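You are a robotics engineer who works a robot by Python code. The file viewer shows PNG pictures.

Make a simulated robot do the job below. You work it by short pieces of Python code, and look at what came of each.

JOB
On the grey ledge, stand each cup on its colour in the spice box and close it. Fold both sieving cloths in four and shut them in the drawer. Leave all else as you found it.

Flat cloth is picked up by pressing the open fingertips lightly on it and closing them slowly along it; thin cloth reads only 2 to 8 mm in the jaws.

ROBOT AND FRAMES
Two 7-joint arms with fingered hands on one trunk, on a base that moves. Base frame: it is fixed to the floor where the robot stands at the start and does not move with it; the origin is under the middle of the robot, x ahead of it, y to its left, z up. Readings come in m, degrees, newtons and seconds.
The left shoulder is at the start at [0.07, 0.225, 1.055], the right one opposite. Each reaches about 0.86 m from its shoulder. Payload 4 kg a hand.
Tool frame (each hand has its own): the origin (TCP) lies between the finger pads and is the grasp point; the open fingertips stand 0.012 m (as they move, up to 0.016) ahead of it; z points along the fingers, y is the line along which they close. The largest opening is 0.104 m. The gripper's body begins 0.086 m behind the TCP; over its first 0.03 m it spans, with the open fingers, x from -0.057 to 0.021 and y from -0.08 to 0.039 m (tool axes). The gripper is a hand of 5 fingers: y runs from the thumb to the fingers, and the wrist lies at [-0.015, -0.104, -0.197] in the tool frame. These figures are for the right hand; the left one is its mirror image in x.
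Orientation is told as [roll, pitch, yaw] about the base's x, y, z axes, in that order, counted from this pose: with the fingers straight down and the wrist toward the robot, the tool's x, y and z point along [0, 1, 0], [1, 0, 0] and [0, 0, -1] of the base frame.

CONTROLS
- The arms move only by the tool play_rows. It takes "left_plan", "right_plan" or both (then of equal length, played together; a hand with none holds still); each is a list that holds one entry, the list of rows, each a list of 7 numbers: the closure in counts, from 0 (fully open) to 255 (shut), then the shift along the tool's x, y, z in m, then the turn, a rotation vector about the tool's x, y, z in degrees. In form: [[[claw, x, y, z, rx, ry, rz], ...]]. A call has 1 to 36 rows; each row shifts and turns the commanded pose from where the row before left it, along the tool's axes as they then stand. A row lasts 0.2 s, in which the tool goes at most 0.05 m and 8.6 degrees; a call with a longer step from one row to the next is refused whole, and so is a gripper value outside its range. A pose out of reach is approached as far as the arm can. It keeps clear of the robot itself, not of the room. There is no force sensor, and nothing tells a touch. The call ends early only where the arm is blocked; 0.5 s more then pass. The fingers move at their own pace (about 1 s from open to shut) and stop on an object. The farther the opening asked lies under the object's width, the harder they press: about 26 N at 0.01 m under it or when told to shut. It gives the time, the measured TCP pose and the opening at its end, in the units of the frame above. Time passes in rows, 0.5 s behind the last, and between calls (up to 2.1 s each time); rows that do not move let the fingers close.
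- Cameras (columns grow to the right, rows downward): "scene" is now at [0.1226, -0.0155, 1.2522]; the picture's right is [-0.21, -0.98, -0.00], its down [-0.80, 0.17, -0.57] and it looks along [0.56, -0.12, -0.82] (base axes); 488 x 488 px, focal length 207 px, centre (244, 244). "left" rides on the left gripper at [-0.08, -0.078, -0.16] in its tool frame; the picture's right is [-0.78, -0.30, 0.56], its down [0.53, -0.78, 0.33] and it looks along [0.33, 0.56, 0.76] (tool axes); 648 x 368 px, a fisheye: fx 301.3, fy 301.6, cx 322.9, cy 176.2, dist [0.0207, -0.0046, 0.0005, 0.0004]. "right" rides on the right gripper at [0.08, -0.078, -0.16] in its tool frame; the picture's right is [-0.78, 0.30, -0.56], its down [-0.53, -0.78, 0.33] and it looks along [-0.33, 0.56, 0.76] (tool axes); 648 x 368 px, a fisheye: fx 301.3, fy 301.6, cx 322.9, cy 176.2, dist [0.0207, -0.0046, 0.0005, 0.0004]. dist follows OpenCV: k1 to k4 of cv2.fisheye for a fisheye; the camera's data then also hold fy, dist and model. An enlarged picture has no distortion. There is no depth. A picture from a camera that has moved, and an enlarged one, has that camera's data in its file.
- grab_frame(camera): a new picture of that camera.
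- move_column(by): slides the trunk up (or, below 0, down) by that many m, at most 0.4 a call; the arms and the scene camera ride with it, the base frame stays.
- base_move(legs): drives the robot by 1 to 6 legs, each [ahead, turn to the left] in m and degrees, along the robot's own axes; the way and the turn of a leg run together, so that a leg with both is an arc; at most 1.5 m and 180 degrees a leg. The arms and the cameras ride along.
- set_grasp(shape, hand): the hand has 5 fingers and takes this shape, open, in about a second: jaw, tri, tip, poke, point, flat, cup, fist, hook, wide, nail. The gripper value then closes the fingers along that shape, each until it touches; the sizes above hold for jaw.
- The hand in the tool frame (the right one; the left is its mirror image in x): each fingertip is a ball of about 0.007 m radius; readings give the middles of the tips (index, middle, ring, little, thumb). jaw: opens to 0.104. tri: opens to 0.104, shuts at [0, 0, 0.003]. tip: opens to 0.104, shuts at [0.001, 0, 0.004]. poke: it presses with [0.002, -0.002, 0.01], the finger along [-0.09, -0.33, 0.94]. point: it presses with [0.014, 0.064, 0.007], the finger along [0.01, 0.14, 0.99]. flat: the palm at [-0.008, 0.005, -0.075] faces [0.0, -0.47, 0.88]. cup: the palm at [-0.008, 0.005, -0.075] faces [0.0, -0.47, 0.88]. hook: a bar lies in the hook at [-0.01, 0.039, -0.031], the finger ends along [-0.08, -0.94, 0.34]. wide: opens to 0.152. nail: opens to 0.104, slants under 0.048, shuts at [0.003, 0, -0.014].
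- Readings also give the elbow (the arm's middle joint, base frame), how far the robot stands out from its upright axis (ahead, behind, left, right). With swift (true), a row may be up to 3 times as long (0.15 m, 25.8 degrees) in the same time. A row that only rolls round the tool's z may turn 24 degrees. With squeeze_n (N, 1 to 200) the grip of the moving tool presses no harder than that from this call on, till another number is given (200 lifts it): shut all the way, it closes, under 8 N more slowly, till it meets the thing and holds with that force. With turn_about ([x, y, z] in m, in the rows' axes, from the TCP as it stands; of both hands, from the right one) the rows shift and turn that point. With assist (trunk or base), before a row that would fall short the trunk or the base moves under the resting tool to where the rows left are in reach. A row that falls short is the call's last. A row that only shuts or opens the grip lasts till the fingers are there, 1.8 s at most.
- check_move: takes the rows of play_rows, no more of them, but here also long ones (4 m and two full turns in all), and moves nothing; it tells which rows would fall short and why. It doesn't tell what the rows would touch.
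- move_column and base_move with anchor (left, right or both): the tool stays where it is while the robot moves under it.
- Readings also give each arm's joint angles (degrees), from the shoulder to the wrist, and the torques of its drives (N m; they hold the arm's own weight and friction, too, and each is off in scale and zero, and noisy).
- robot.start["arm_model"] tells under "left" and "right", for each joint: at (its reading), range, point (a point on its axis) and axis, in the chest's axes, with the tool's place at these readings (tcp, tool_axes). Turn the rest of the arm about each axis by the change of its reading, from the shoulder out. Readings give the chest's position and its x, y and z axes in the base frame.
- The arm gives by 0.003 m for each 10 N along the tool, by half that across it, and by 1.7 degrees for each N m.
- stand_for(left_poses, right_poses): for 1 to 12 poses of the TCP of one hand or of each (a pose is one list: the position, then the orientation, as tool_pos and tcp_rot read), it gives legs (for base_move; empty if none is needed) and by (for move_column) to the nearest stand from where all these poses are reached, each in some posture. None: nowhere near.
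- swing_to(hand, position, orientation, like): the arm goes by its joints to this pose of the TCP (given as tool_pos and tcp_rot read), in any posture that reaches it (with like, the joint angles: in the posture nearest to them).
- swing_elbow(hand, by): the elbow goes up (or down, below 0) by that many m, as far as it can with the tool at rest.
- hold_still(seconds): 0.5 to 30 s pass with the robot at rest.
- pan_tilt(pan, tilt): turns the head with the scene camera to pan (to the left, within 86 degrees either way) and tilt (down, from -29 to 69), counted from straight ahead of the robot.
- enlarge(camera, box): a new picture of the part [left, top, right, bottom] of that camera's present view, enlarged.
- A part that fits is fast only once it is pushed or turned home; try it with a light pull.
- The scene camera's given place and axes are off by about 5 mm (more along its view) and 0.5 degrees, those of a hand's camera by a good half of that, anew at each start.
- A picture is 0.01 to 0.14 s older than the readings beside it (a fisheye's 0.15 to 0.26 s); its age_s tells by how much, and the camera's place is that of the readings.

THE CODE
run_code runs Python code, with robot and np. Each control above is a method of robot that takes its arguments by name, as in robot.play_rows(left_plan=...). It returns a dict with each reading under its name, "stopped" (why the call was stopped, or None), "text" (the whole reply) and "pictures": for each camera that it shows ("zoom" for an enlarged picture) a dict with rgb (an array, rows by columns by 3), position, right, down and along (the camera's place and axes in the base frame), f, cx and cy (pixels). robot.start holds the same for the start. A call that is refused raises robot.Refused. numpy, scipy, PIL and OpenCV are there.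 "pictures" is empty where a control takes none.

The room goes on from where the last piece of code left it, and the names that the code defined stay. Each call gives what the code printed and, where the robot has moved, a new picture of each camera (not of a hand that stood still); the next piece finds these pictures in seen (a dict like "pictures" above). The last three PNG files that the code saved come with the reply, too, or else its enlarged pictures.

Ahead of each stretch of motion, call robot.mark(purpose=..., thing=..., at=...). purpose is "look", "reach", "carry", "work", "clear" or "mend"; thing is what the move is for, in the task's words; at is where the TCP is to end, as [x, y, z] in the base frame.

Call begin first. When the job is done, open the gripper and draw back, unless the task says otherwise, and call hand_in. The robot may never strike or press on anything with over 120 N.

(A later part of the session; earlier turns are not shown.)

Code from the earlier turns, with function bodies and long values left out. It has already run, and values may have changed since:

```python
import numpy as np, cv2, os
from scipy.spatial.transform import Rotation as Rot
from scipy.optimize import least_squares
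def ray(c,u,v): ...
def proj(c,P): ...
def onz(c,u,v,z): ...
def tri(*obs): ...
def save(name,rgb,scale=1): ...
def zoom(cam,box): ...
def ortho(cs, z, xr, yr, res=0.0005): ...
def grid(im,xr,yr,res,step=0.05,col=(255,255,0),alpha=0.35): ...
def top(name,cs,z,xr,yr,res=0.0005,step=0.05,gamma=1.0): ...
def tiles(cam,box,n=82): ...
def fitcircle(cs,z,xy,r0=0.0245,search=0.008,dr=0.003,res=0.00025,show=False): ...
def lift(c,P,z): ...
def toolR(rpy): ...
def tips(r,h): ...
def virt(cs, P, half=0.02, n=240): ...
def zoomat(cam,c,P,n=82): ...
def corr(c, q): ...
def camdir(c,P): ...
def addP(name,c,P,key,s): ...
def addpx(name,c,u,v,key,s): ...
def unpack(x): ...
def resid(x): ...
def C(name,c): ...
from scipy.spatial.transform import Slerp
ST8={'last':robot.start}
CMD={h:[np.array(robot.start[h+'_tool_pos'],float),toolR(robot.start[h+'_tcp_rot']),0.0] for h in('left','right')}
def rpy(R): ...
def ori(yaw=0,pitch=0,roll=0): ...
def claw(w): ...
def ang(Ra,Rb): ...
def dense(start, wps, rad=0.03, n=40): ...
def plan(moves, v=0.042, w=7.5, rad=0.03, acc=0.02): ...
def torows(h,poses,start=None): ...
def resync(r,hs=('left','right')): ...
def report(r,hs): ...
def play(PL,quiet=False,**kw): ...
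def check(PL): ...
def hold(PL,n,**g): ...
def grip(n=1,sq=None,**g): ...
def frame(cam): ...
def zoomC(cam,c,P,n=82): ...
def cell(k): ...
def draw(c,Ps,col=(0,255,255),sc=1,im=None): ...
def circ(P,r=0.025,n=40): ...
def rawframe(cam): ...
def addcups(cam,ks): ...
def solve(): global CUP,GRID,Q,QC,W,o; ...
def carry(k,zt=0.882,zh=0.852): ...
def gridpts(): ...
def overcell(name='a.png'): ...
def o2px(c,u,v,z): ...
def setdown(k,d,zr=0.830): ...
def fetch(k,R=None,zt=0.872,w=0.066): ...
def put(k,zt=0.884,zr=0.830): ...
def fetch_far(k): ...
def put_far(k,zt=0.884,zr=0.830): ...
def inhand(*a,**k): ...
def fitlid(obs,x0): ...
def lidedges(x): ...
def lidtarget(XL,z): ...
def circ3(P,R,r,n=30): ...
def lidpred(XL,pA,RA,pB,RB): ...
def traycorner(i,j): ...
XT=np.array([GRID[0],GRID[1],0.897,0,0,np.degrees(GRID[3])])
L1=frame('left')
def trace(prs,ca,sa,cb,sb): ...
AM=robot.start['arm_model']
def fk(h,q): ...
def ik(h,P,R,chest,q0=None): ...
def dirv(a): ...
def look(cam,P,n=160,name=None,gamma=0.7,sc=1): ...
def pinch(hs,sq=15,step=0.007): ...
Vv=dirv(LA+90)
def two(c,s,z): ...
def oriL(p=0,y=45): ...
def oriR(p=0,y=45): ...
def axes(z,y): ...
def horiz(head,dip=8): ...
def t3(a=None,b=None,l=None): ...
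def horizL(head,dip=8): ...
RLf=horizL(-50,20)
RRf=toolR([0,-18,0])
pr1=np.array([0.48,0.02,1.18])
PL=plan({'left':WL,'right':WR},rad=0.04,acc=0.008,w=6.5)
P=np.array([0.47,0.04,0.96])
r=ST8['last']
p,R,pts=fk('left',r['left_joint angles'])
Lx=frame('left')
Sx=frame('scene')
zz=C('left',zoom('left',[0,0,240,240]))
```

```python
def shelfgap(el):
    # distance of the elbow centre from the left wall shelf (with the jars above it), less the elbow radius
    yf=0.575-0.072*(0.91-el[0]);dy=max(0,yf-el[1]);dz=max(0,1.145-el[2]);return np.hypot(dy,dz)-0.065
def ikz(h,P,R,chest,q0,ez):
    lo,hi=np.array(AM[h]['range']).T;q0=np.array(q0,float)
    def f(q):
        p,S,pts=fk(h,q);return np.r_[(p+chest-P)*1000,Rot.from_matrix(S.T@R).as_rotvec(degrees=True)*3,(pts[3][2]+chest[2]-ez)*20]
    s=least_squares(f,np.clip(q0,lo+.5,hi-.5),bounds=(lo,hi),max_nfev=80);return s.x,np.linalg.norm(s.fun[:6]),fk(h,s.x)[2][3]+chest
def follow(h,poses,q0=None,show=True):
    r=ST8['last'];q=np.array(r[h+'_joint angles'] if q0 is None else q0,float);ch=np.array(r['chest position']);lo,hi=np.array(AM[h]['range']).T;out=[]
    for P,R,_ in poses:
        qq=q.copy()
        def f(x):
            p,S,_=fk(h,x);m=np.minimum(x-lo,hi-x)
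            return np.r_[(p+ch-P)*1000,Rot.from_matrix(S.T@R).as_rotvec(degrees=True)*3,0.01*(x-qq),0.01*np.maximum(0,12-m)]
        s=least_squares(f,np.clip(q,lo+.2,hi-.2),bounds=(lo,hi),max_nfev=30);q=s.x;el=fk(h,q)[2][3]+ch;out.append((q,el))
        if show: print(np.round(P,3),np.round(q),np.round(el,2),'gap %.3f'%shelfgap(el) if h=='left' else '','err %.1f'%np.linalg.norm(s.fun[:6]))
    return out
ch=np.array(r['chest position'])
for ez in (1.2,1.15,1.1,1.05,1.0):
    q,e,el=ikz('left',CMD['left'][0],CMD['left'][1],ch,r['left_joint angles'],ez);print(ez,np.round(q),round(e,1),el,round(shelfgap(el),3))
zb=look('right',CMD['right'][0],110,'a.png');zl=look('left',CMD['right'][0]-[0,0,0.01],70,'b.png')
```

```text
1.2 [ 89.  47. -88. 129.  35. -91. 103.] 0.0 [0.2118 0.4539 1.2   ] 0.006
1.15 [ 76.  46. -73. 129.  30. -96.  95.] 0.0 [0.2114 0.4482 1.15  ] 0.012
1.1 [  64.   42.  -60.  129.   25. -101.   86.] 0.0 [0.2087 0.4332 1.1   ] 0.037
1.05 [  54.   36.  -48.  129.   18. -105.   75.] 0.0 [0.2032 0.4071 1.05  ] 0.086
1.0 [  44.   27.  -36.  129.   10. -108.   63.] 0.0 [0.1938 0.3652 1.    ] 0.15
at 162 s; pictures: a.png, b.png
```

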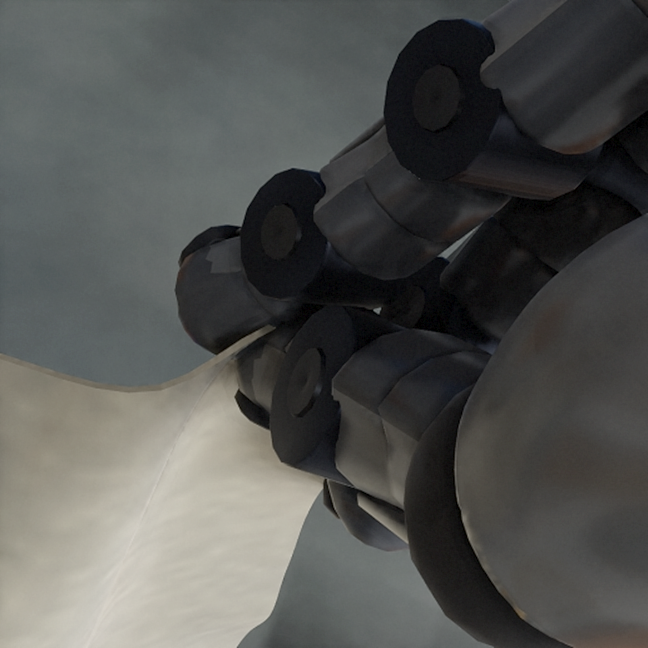

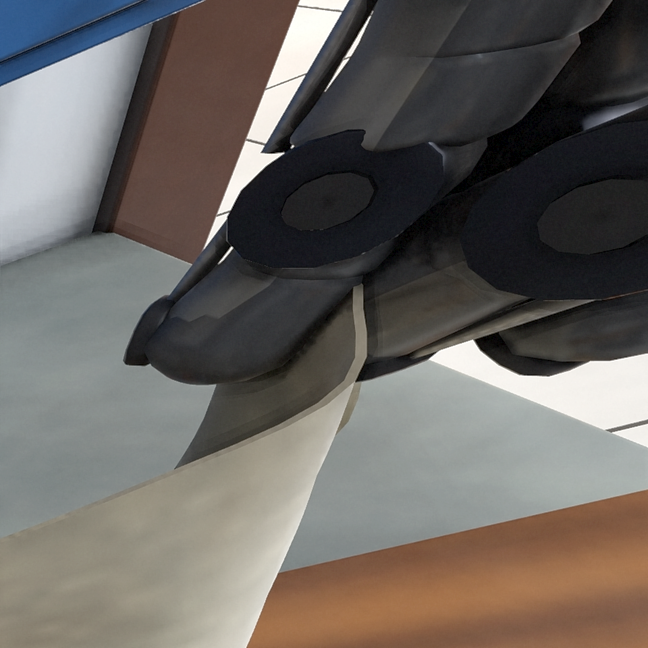

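```python
robot.mark(purpose='mend',thing='beige sieving cloth',at=[0.455,0.075,0.985])
r=robot.swing_elbow(hand='left',by=-0.2);ST8['last']=r;print(r['stopped'],r['left_elbow'],r['left_joint angles'],r['left_tool_pos'],r['right_fingertips']);resync(r)
pl,Rl0,_=CMD['left'];pr,Rr0,_=CMD['right']
sl=Slerp([0,1],Rot.from_matrix([Rl0,RLf]));sr=Slerp([0,1],Rot.from_matrix([Rr0,RRf]))
WL=[];WR=[];L0_=np.linalg.norm(pl-pr)
for s in (0.25,0.5,0.75,1.0):
    a=np.radians(12+62*s);d=np.cos(a)*Vv-np.sin(a)*np.array([0,0,1.])+np.array([-0.12*s,0,0]);d/=np.linalg.norm(d)
    q=pr+(pr1-pr)*s
    WL.append((q+d*0.192,sl(s).as_matrix(),None,0.028));WR.append((q,sr(s).as_matrix(),None,0.028))
PL=plan({'left':WL,'right':WR},rad=0.04,acc=0.008,w=6.5);check(PL);_=follow('left',PL['left'][::3]+PL['left'][-1:])
```

```text
stopped (left hand): the arm was blocked; the commanded pose is now the measured one [0.207, 0.456, 1.197] [88.5, 47.7, -86.5, 129.4, 34.8, -91.5, 101.8] [0.4382, 0.1517, 1.062] [[0.0119, 0.0019, 0.0036], [-0.0103, -0.0112, -0.0019], [-0.0249, -0.0053, -0.0656], [-0.0363, -0.0058, -0.0714], [0.0032, -0.0015, 0.0001]]
17 rows: every row is in reach
left fingertips at the last pose, as now bent (base frame): [[0.466, 0.075, 1.005], [0.456, 0.077, 0.987], [0.405, 0.125, 0.996], [0.4, 0.131, 0.986], [0.453, 0.071, 0.998]]
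right fingertips at the last pose, as now bent (base frame): [[0.484, 0.034, 1.177], [0.469, 0.012, 1.178], [0.455, -0.003, 1.241], [0.453, -0.015, 1.245], [0.48, 0.025, 1.178]]
[0.439 0.151 1.059] [ 88.  48. -86. 130.  34. -90. 103.] [0.2  0.46 1.19] gap 0.003 err 0.0
[0.443 0.145 1.038] [ 81.  51. -86. 131.  27. -83. 113.] [0.19 0.47 1.17] gap -0.010 err 0.0
[0.446 0.134 1.018] [ 74.  53. -86. 131.  17. -76. 125.] [0.18 0.48 1.15] gap -0.019 err 0.0
[0.448 0.117 1.005] [ 67.  53. -85. 130.   7. -71. 137.] [0.17 0.48 1.12] gap -0.012 err 0.0
[0.451 0.095 0.998] [ 58.  50. -82. 128.  -4. -68. 150.] [0.16 0.46 1.09] gap 0.016 err 0.0
[0.453 0.075 0.997] [ 52.  47. -79. 126. -12. -67. 158.] [0.16 0.45 1.06] gap 0.047 err 0.0
[0.453 0.072 0.997] [ 51.  46. -78. 126. -13. -67. 159.] [0.16 0.45 1.05] gap 0.051 err 0.0
at 163 s; pictures: scene
```

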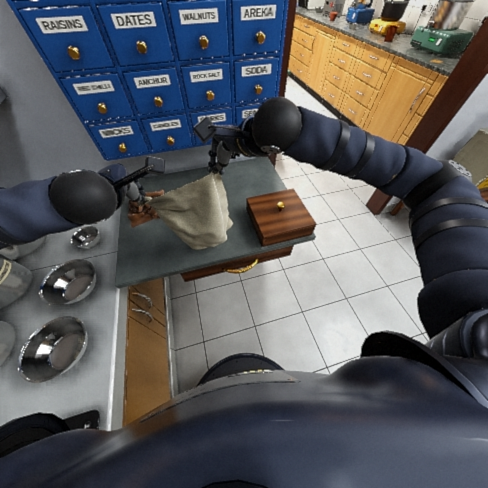

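```python
def elbowcircle(h,P,R,ch):
    sh=ch+np.array([0.07,0.225 if h=='left' else -0.225,0]);wr=P+R@np.array([0.015 if h=='left' else -0.015,-0.104,-0.197])
    q=ST8['last'][h+'_joint angles'];pts=fk(h,q)[2];a=np.linalg.norm(pts[3]-pts[1]);b=np.linalg.norm(pts[5]-pts[3])
    d=np.linalg.norm(wr-sh);n=(wr-sh)/d;t=(a*a-b*b+d*d)/(2*d);rad=np.sqrt(max(0,a*a-t*t));c=sh+n*t
    e=np.array([-0.072,1,0])-n*(n@np.array([-0.072,1,0]));e/=np.linalg.norm(e);return c+rad*e
pl,Rl0,_=CMD['left'];pr,Rr0,_=CMD['right'];dv=np.array([0.075,-0.055,0.012])
PL=plan({'left':[(pl+dv+[0,-0.004,0],None,None,0.02)],'right':[(pr+dv,None,None,0.02)]},acc=0.008)
ch=np.array(r['chest position'])
for P,R,_ in PL['left']: print(elbowcircle('left',P,R,ch))
check(PL);r=play(PL);print(r['left_elbow'],r['right_fingertips'],r['stands out'])
```

```text
[0.213  0.4473 1.2109]
[0.2221 0.437  1.2125]
[0.2315 0.4254 1.2143]
[0.2401 0.4135 1.2159]
[0.2481 0.4016 1.2175]
[0.2535 0.3928 1.2187]
[0.2562 0.3881 1.2192]
7 rows: every row is in reach
left fingertips at the last pose, as now bent (base frame): [[0.527, 0.087, 1.075], [0.515, 0.104, 1.071], [0.479, 0.122, 1.128], [0.475, 0.134, 1.13], [0.513, 0.091, 1.072]]
right fingertips at the last pose, as now bent (base frame): [[0.531, -0.081, 1.113], [0.523, -0.105, 1.109], [0.519, -0.138, 1.167], [0.52, -0.151, 1.168], [0.53, -0.091, 1.113]]
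  left pos [0.5144 0.0934 1.0733] rot [-11.9, -17.6, 19.9] err mm [ 1.2  0.7 -0.7] w 0.0017 t 166.2
  right pos [ 0.5313 -0.0942  1.1128] rot [15.2, -15.1, 9.6] err mm [ 0.6  1.6 -0.5] w 0.0 t 166.2
[0.258, 0.388, 1.198] [[0.0119, 0.0019, 0.0036], [-0.0103, -0.0112, -0.0019], [-0.0249, -0.0053, -0.0656], [-0.0363, -0.0058, -0.0714], [0.0032, -0.0015, 0.0001]] [0.66, 0.27, 0.45, 0.5]
at 166 s; pictures: scene, right, left
```

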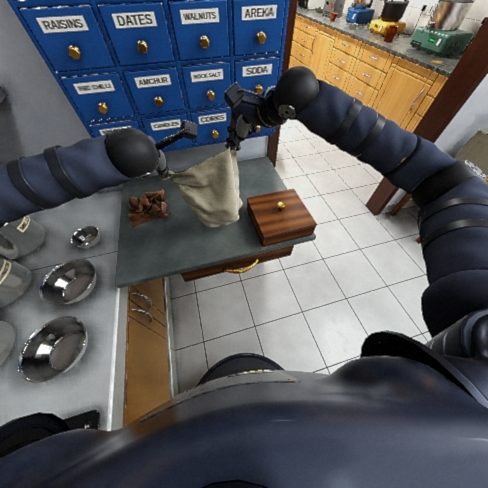

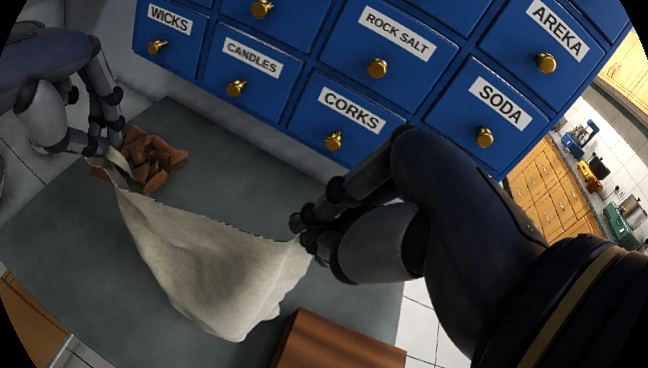

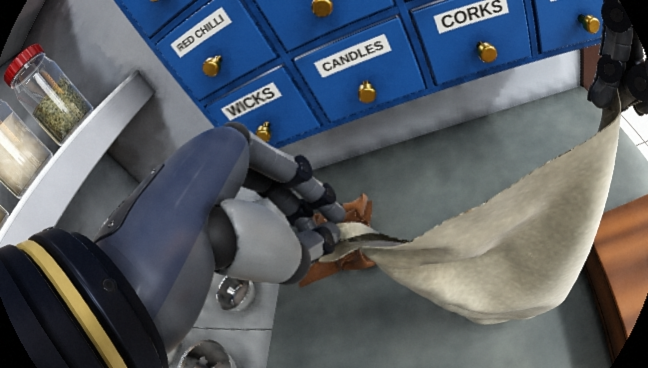

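```python
r=robot.swing_elbow(hand='left',by=-0.18);ST8['last']=r;print(r['stopped'],r['left_elbow'],r['left_joint angles'],r['left_tool_pos'])
robot.mark(purpose='look',thing='jars on the wall shelf',at=[float(x) for x in CMD['left'][0]])
r2=robot.pan_tilt(pan=65,tilt=18);SH=frame('scene');save('a.png',255*(SH['rgb']/255.)**0.8,2)
r=robot.pan_tilt(pan=4,tilt=48);ST8['last']=r
```

```text
None [0.239, 0.309, 1.028] [54.3, 17.0, -41.8, 110.1, 7.0, -102.4, 62.6] [0.514, 0.0934, 1.0735]
at 175 s; pictures: scene, a.png
```

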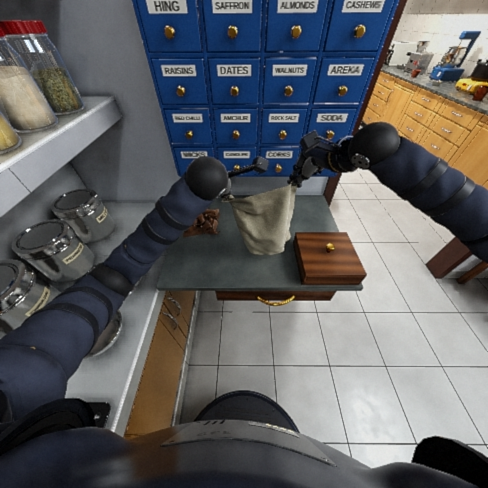

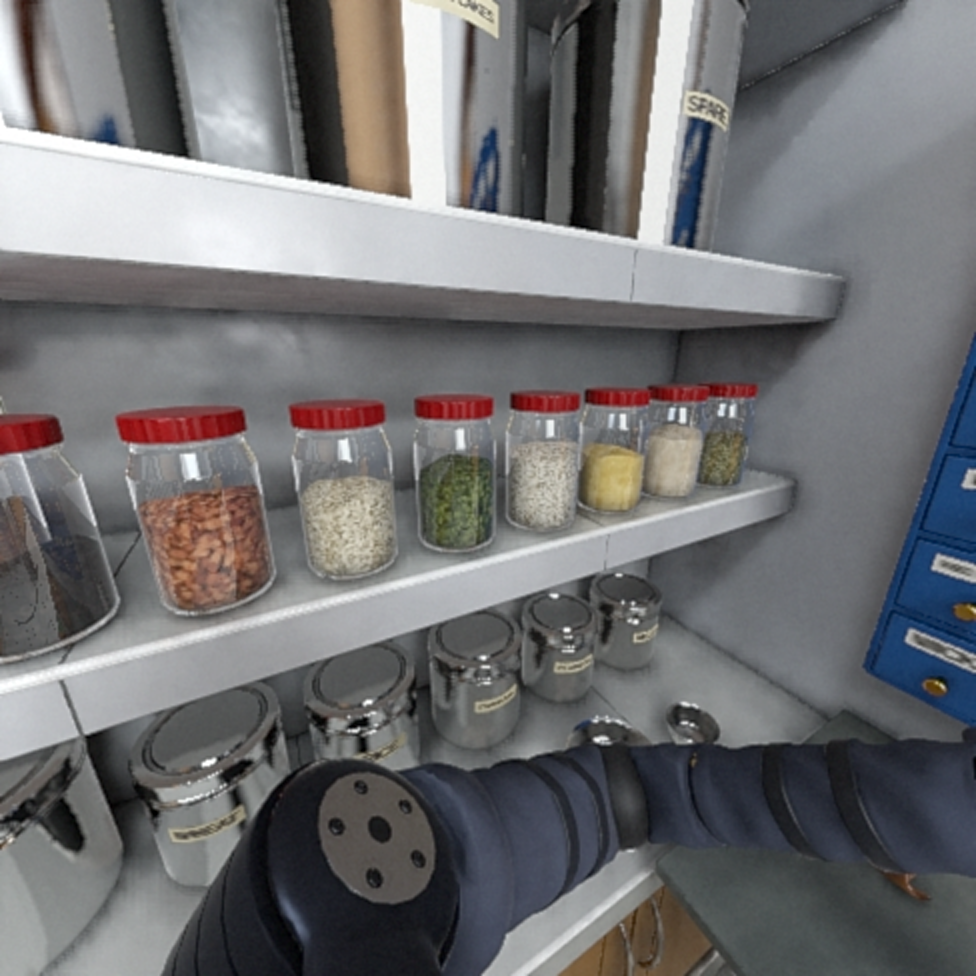

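```python
def safeplay(PL,mingap=0.03,**kw):
    if 'left' in PL:
        out=follow('left',PL['left'],show=False);g=min(shelfgap(el) for q,el in out)
        ch=np.array(ST8['last']['chest position']);worst=min(shelfgap(elbowcircle('left',P,R,ch)) for P,R,_ in PL['left'])
        print('elbow gap predicted %.3f, worst posture %.3f, end elbow'%(g,worst),np.round(out[-1][1],2),np.round(out[-1][0]))
        assert g>mingap
    a={h+'_plan':[torows(h,P[:36])] for h,P in PL.items()}
    t=robot.check_move(**a)['text']
    if not t.startswith('every row is in reach'): print(t[:900]);raise RuntimeError('not in reach')
    r=play(PL,**kw)
    if 'left' in PL: print('  left elbow',r['left_elbow'],'gap %.3f'%shelfgap(r['left_elbow']))
    return r
pl,Rl0,_=CMD['left'];pr,Rr0,_=CMD['right'];pr1=np.array([0.51,-0.01,1.18])
sl=Slerp([0,1],Rot.from_matrix([Rl0,RLf]));sr=Slerp([0,1],Rot.from_matrix([Rr0,RRf]))
WL=[];WR=[]
for s in (0.25,0.5,0.75,1.0):
    a=np.radians(12+62*s);d=np.cos(a)*Vv-np.sin(a)*np.array([0,0,1.])+np.array([-0.12*s,0,0]);d/=np.linalg.norm(d)
    q=pr+(pr1-pr)*s
    WL.append((q+d*0.19,sl(s).as_matrix(),None,0.028));WR.append((q,sr(s).as_matrix(),None,0.028))
robot.mark(purpose='mend',thing='beige sieving cloth',at=WL[-1][0].tolist())
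PL=plan({'left':WL,'right':WR},rad=0.04,acc=0.008,w=6.5)
r=safeplay(PL);print(r['right_fingertips'],r['left_joint angles'])
```

```text
elbow gap predicted 0.183, worst posture 0.027, end elbow [0.07 0.28 0.89] [ 14.  11. -29. 119. -11. -57. 104.]
  left pos [0.4842 0.043  0.999 ] rot [-70.3, 0.0, 40.1] err mm [ 0.5  1.3 -0.1] w 0.0017 t 179.2
  right pos [ 0.5101 -0.0078  1.1797] rot [-0.1, -17.9, 0.1] err mm [ 0.1  2.2 -0.3] w 0.0 t 179.2
  left elbow [0.074, 0.292, 0.896] gap 0.269
[[0.0119, 0.0019, 0.0036], [-0.0094, -0.0097, -0.0018], [-0.0249, -0.0053, -0.0656], [-0.0363, -0.0058, -0.0714], [0.0032, -0.0015, 0.0001]] [15.5, 13.5, -30.7, 118.8, -11.6, -56.8, 107.5]
at 179 s; pictures: scene, right, left
```

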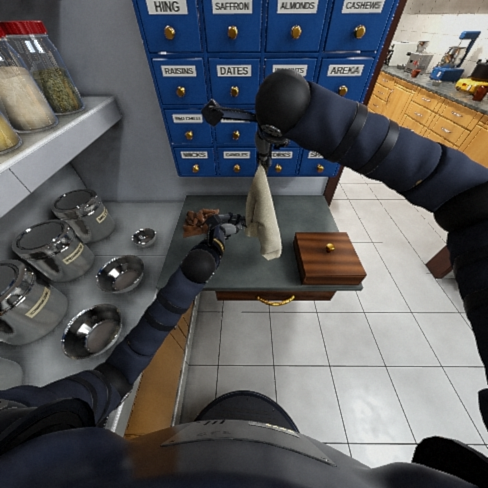

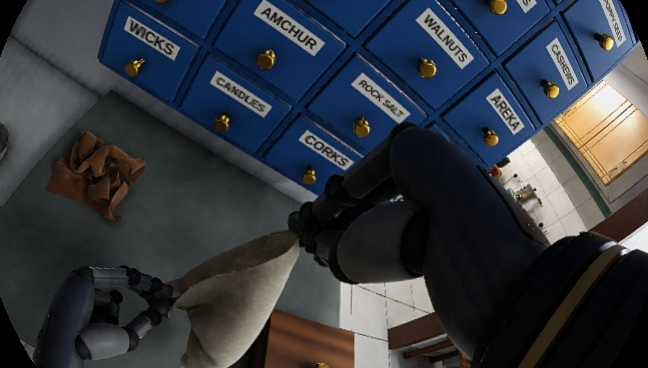

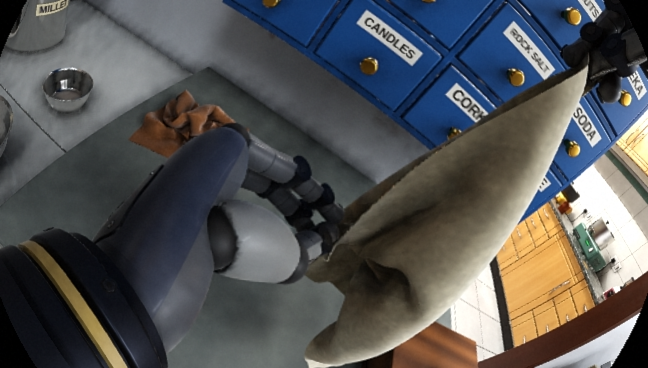

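```python
p,R,_=CMD['left'];RLh=horizL(-50,8)
r=play({'left':[(p,R,claw(0.02)),(p,R,claw(0.045))]})
r=safeplay(plan({'left':[(p-0.07*dirv(-50)+[0,0,-0.035],RLh,claw(0.04),0.02)]},acc=0.01))
r=robot.hold_still(seconds=1.0)
P=np.array([0.50,0.0,0.96])
za=look('scene',P+[0,0,0.03],110,'a.png',sc=2);zb=look('right',P,170,'b.png',sc=1.5);zl=look('left',P,220,'c.png',gamma=0.7,sc=1.5)
```

```text
left pos [0.4843 0.0432 0.9988] rot [-70.2, 0.0, 40.1] err mm [ 0.6  1.5 -0.3] w 0.0446 t 183.3
elbow gap predicted 0.254, worst posture 0.048, end elbow [-0.03  0.32  0.89] [ -3.  18. -22. 121. -17. -32. 117.]
  left pos [0.4386 0.0961 0.9629] rot [-81.7, 0.1, 39.8] err mm [-0.1  0.7 -1.2] w 0.0413 t 185.1
  left elbow [-0.03, 0.323, 0.887] gap 0.252
at 188 s; pictures: scene, left, a.png, b.png, c.png
```

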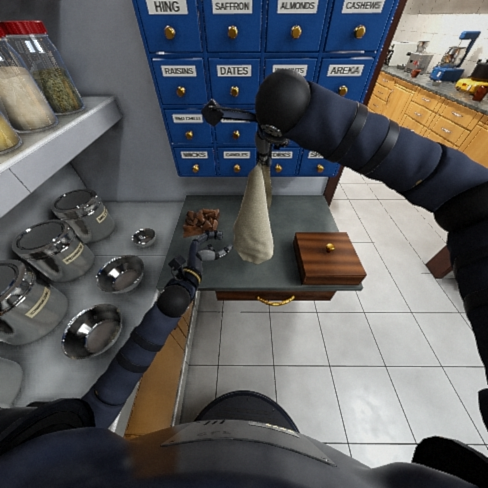

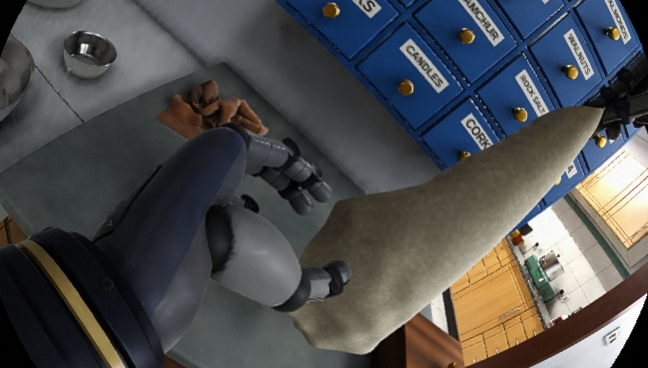

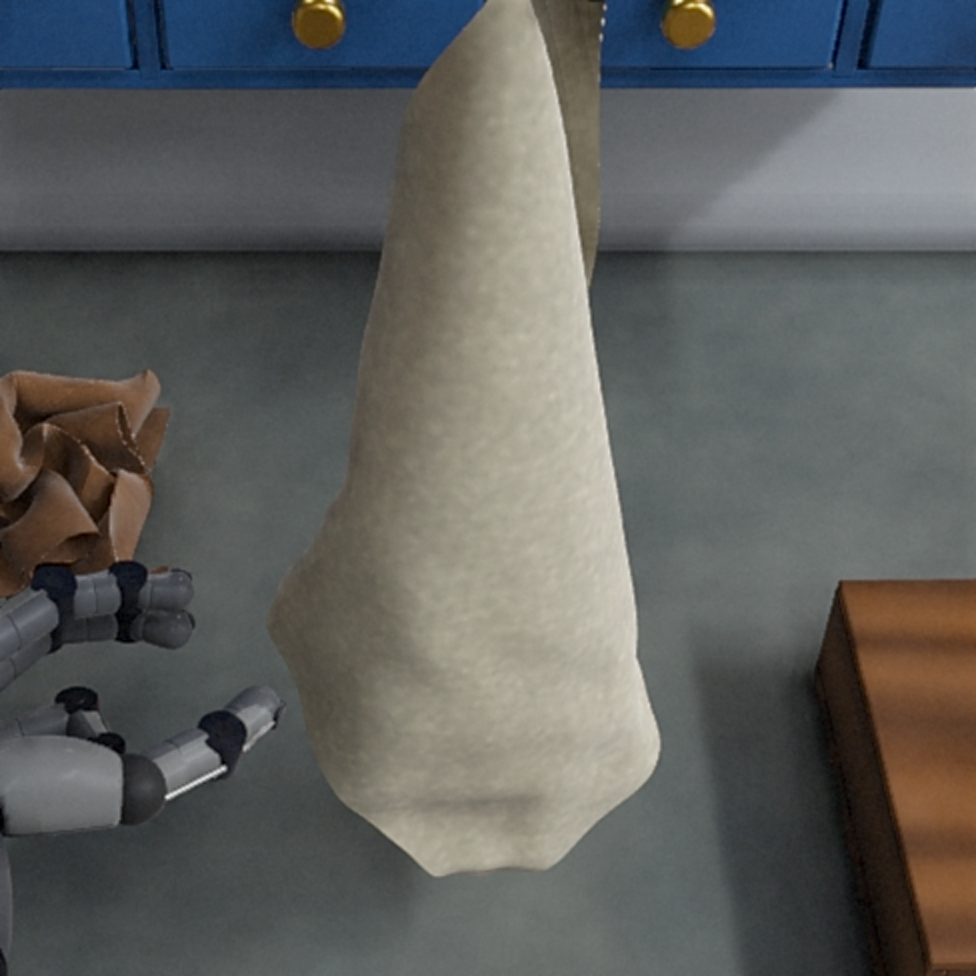

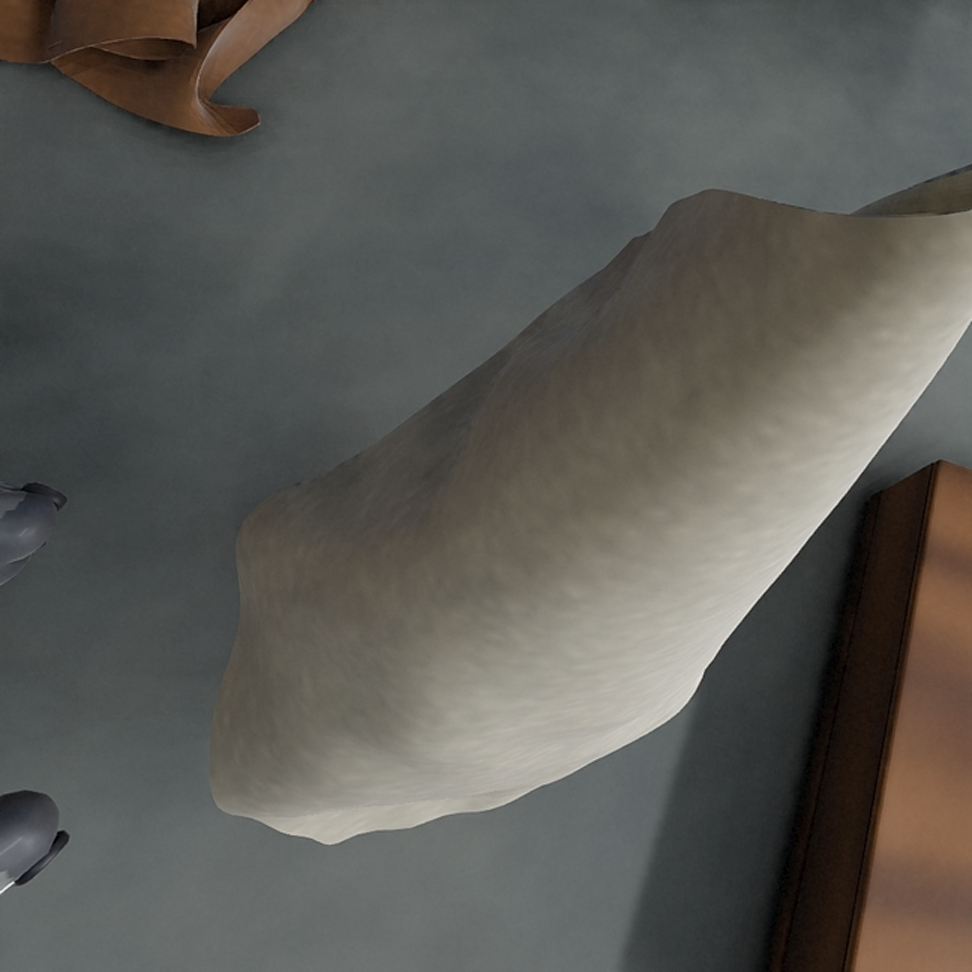

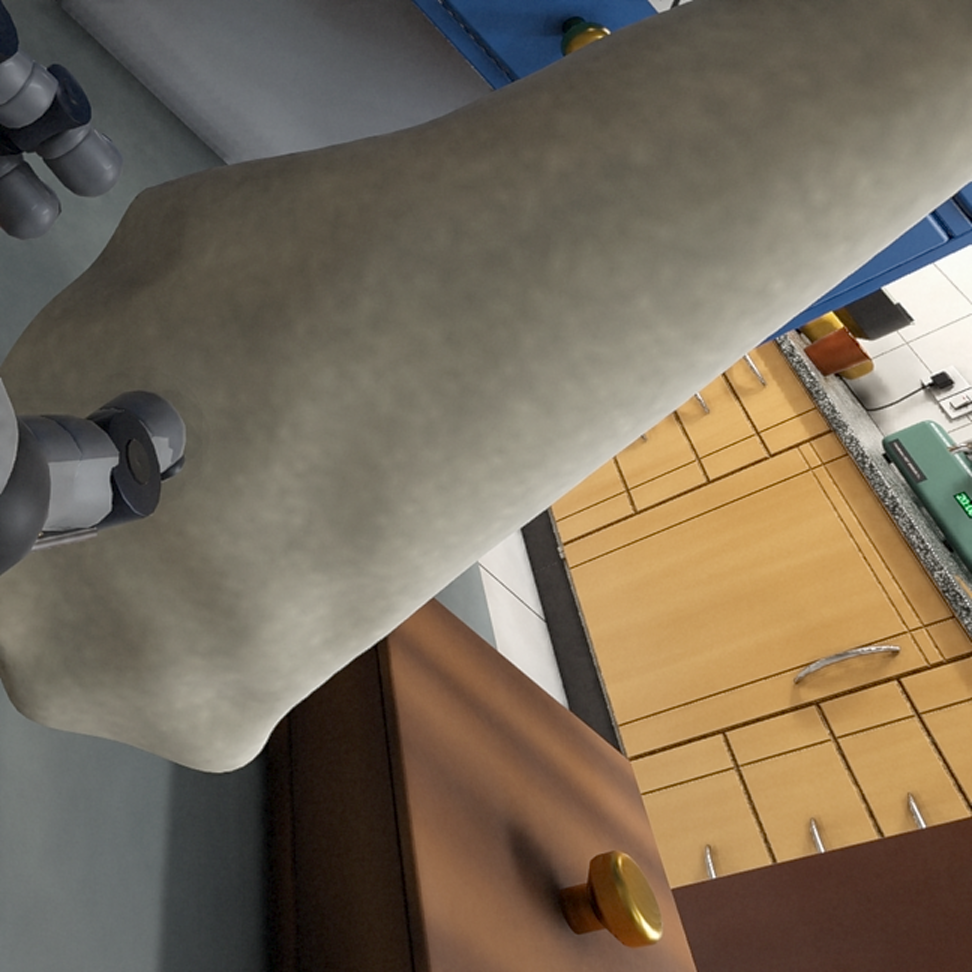

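```python
pr,Rr0,_=CMD['right']
Rz=lambda a:Rot.from_euler('z',a,degrees=True).as_matrix()
PL=plan({'right':[([0.485,-0.02,1.18],Rz(55)@Rr0),([0.46,-0.03,1.18],Rz(110)@Rr0)]},acc=0.006,w=7)
_=follow('right',PL['right'][::4]+PL['right'][-1:])
robot.mark(purpose='mend',thing='beige sieving cloth',at=[0.46,-0.03,1.18])
r=safeplay(PL);print(r['right_fingertips'],r['right_joint angles'])
```

```text
[ 0.509 -0.01   1.18 ] [ 94.  19. -71.  99.  43. -93.  68.] [ 0.29 -0.32  1.23]  err 0.0
[ 0.501 -0.013  1.18 ] [ 89.  25. -64. 103.  49. -82.  52.] [ 0.28 -0.35  1.2 ]  err 0.0
[ 0.489 -0.018  1.18 ] [ 82.  31. -55.  99.  71. -69.  17.] [ 0.26 -0.38  1.17]  err 0.0
[ 0.476 -0.024  1.18 ] [ 78.  26. -46.  86.  94. -76. -21.] [ 0.27 -0.36  1.15]  err 0.0
[ 0.465 -0.028  1.18 ] [ 80.  19. -42.  68. 107. -93. -47.] [ 0.29 -0.32  1.16]  err 0.0
[ 0.46 -0.03  1.18] [  82.   15.  -42.   59.  110. -101.  -57.] [ 0.29 -0.3   1.17]  err 0.0
[ 0.46 -0.03  1.18] [  82.   15.  -42.   59.  110. -101.  -57.] [ 0.29 -0.3   1.17]  err 0.0
  right pos [ 0.4603 -0.0274  1.1799] rot [-0.1, -17.9, 110.0] err mm [ 0.3  2.6 -0.1] w 0.0 t 193.1
[[0.0115, 0.0012, 0.0043], [-0.0096, -0.0112, -0.0021], [-0.0249, -0.0053, -0.0656], [-0.0363, -0.0058, -0.0714], [0.001, 0.0014, 0.0004]] [85.8, 17.4, -51.0, 59.2, 117.8, -96.5, -58.7]
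at 193 s; pictures: scene, right
```

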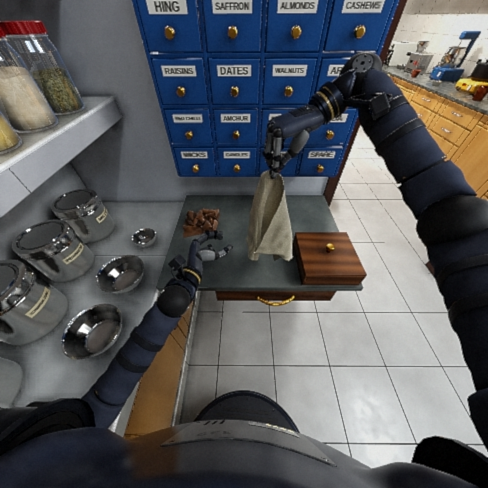

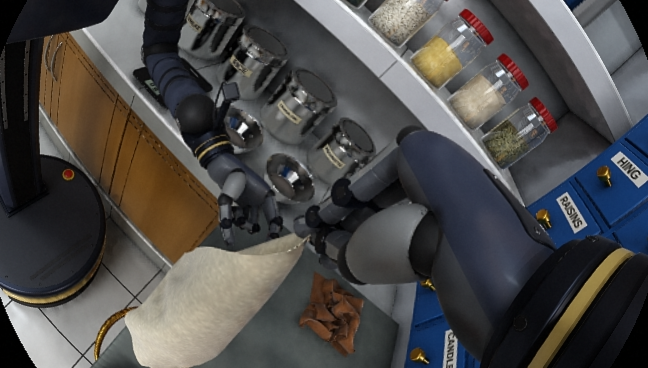

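```python
P=np.array([0.46,-0.01,0.95])
za=look('scene',P+[0,0,0.03],105,'a.png',sc=2);zb=look('left',P+[0,0,0.06],300,'b.png',sc=1.5);zl=look('left',P,150,'c.png',gamma=0.7,sc=1.5)
```

```text
at 197 s; pictures: a.png, b.png, c.png
```

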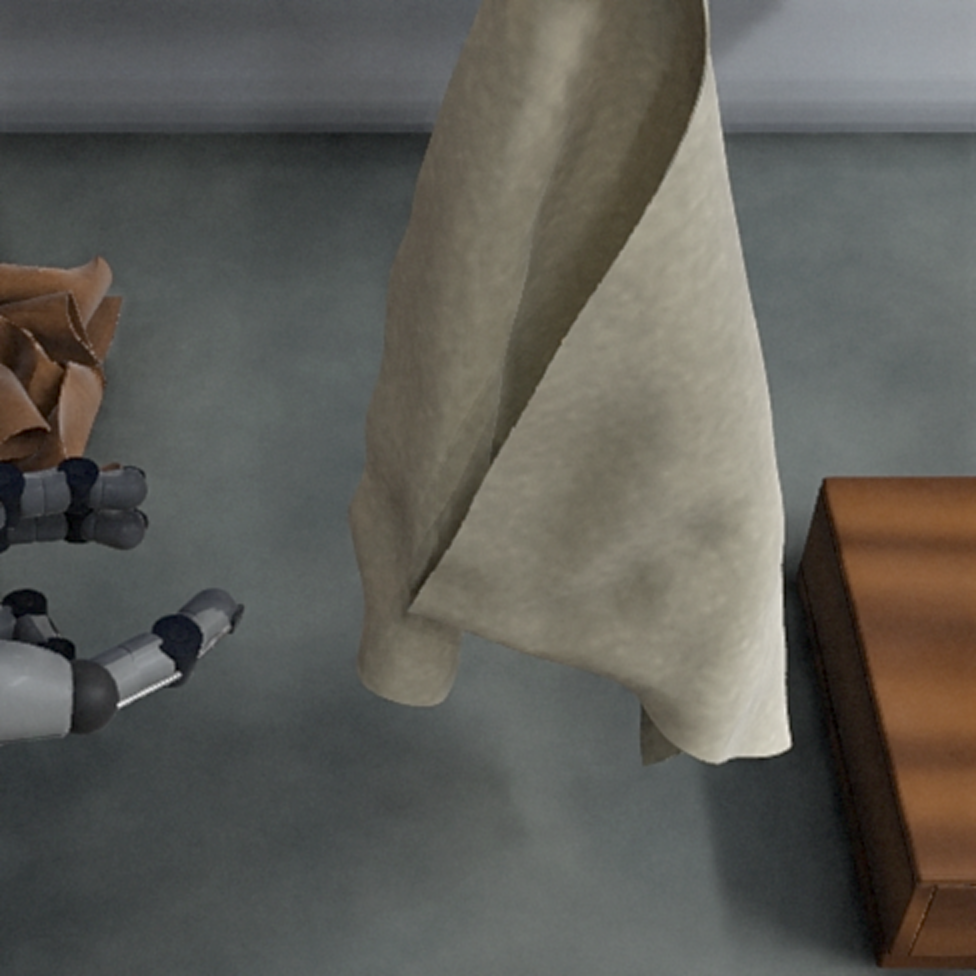

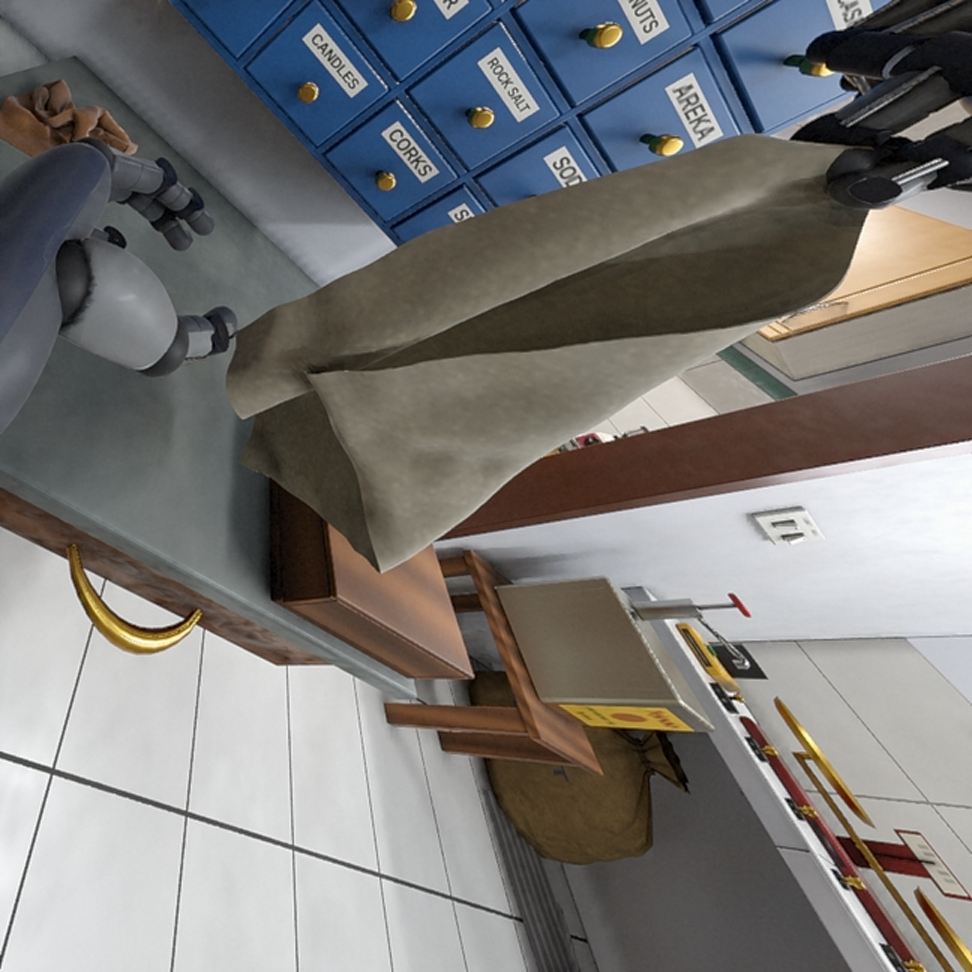

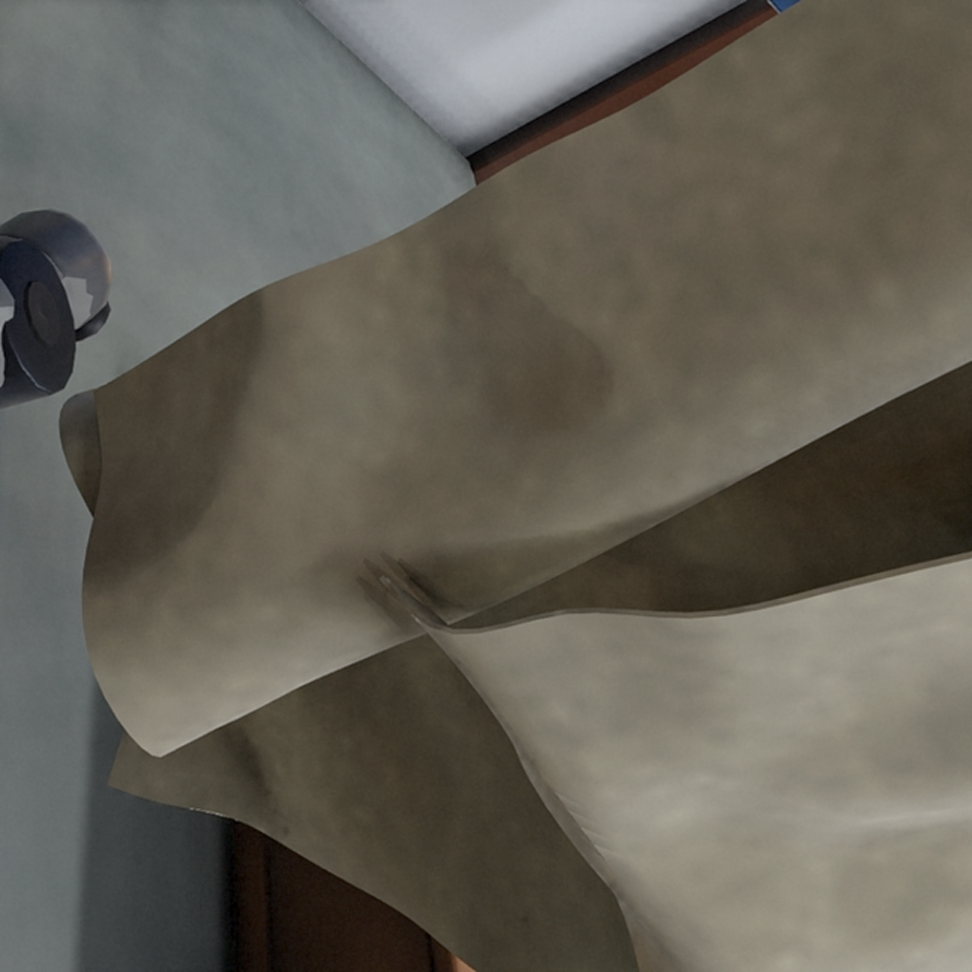

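```python
def match(ca,sa,pa,cb,sb,poly):
    poly=np.array(poly,float);best=None
    for a,b in zip(poly[:-1],poly[1:]):
        for s in np.linspace(0,1,30):
            q=a+(b-a)*s;X,e=tri((ca,pa[0]/sa,pa[1]/sa),(cb,q[0]/sb,q[1]/sb))
            if best is None or e[0]<best[1]: best=(X,e[0],q)
    print(pa,best[0],best[1],np.round(best[2]));return best[0]
At=t3((409,612),None,(385,582))
up=[(385,582),(450,628),(570,613),(700,613),(830,585),(972,555)];lo=[(385,582),(440,640),(520,750),(560,810),(620,890),(640,972)]
for p_ in ((430,580),(450,548),(475,495),(500,450),(550,362)): match(za,2,p_,zl,1.5,up)
for p_ in ((465,630),(540,655),(600,675)): match(za,2,p_,zl,1.5,lo)
print('C fold');t3((415,706),None,(130,735));t3((358,670),None,(83,600))
```

```text
[0.418  0.0136 0.9666] [0.0021, 0.0021]
(430, 580) [0.4028 0.0078 1.0016] 0.0 [691. 613.]
(450, 548) [0.4049 0.0025 1.0133] 0.0001 [812. 589.]
(475, 495) [ 0.4091 -0.0042  1.0291] 0.0016 [972. 555.]
(500, 450) [ 0.4197 -0.0122  1.0302] 0.0067 [972. 555.]
(550, 362) [ 0.4405 -0.0283  1.0329] 0.017 [972. 555.]
(465, 630) [ 0.4187 -0.0036  0.9621] 0.0 [446. 648.]
(540, 655) [ 0.4112 -0.027   0.9612] 0.0 [557. 806.]
(600, 675) [ 0.4073 -0.0456  0.958 ] 0.0 [628. 921.]
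C fold
[0.4148 0.0108 0.9212] [0.0041, 0.0041]
[0.4213 0.0298 0.929 ] [0.0047, 0.0047]
at 197 s; pictures: none, as the robot has not moved
```

```python
r=ST8['last']
zs=look('scene',[0.5,-0.07,0.9],150)
im=draw(zs,lidedges(XT),sc=2);T=tips(r,'left')
for i in (0,1,4):
    u,v=proj(zs,T[i]);cv2.circle(im,(int(u*2),int(v*2)),int(2*0.007*zs['f']/0.6),(255,255,0),1)
save('a.png',im)
z1_=look('left',P,150);z2_=look('left',P,150)
save('b.png',255*(np.hstack([zl['rgb'],z2_['rgb']])/255.)**0.7)
print(r['left_tool_pos'],zl['position'],z2_['position'])
```

```text
[0.4387, 0.0958, 0.9629] [0.287  0.1556 1.0682] [0.287  0.1556 1.0682]
at 200 s; pictures: a.png, b.png
```

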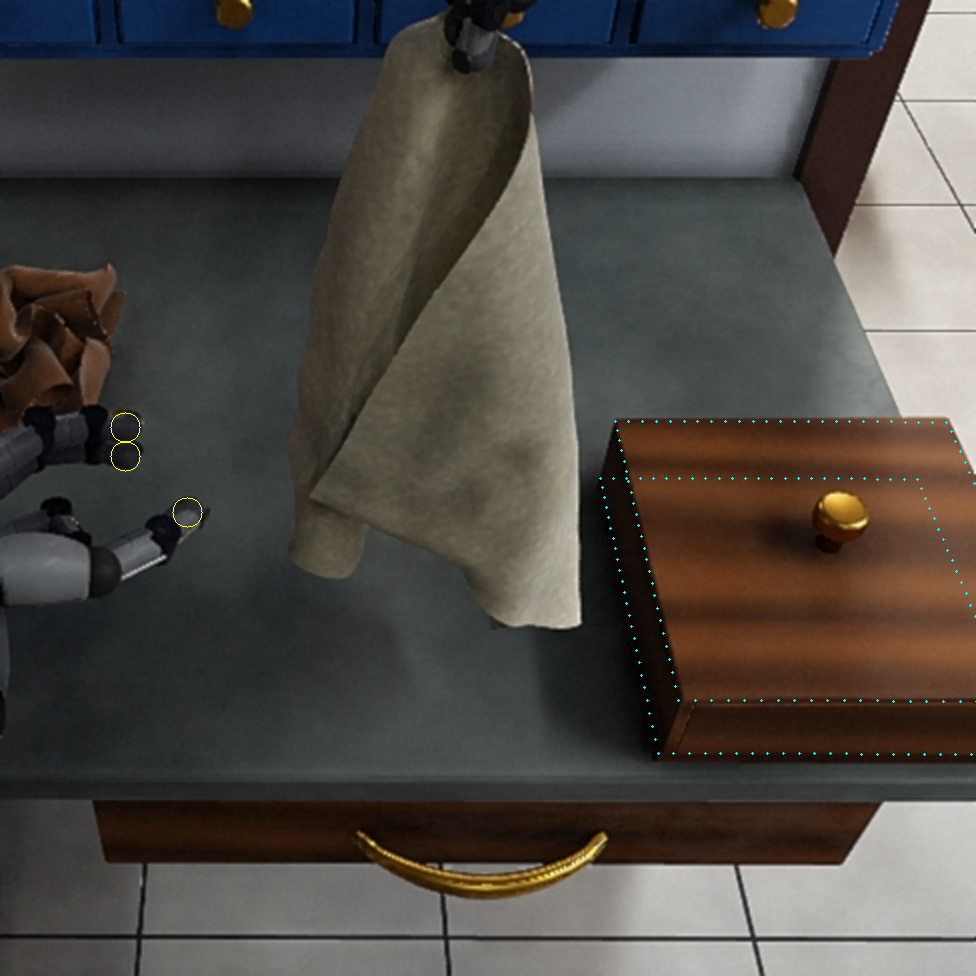

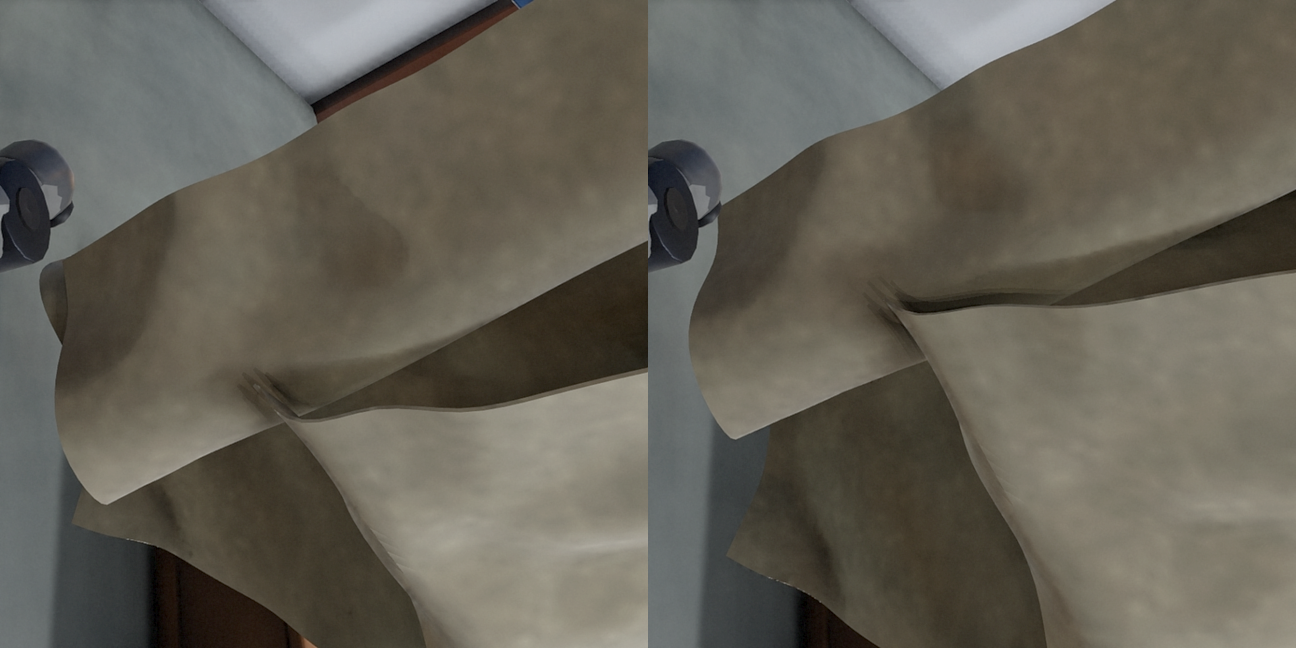

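```python
robot.hold_still(seconds=4)
za=look('scene',[0.43,0.0,0.96],82,'a.png',sc=2);zl=look('left',[0.43,0.0,0.96],150,'b.png',gamma=0.7,sc=1.5)
robot.hold_still(seconds=0.5);zl2=look('left',[0.43,0.0,0.96],150);save('c.png',255*(np.hstack([zl['rgb'],zl2['rgb']])/255.)**0.7)
```

```text
at 205 s; pictures: scene, a.png, b.png, c.png
```

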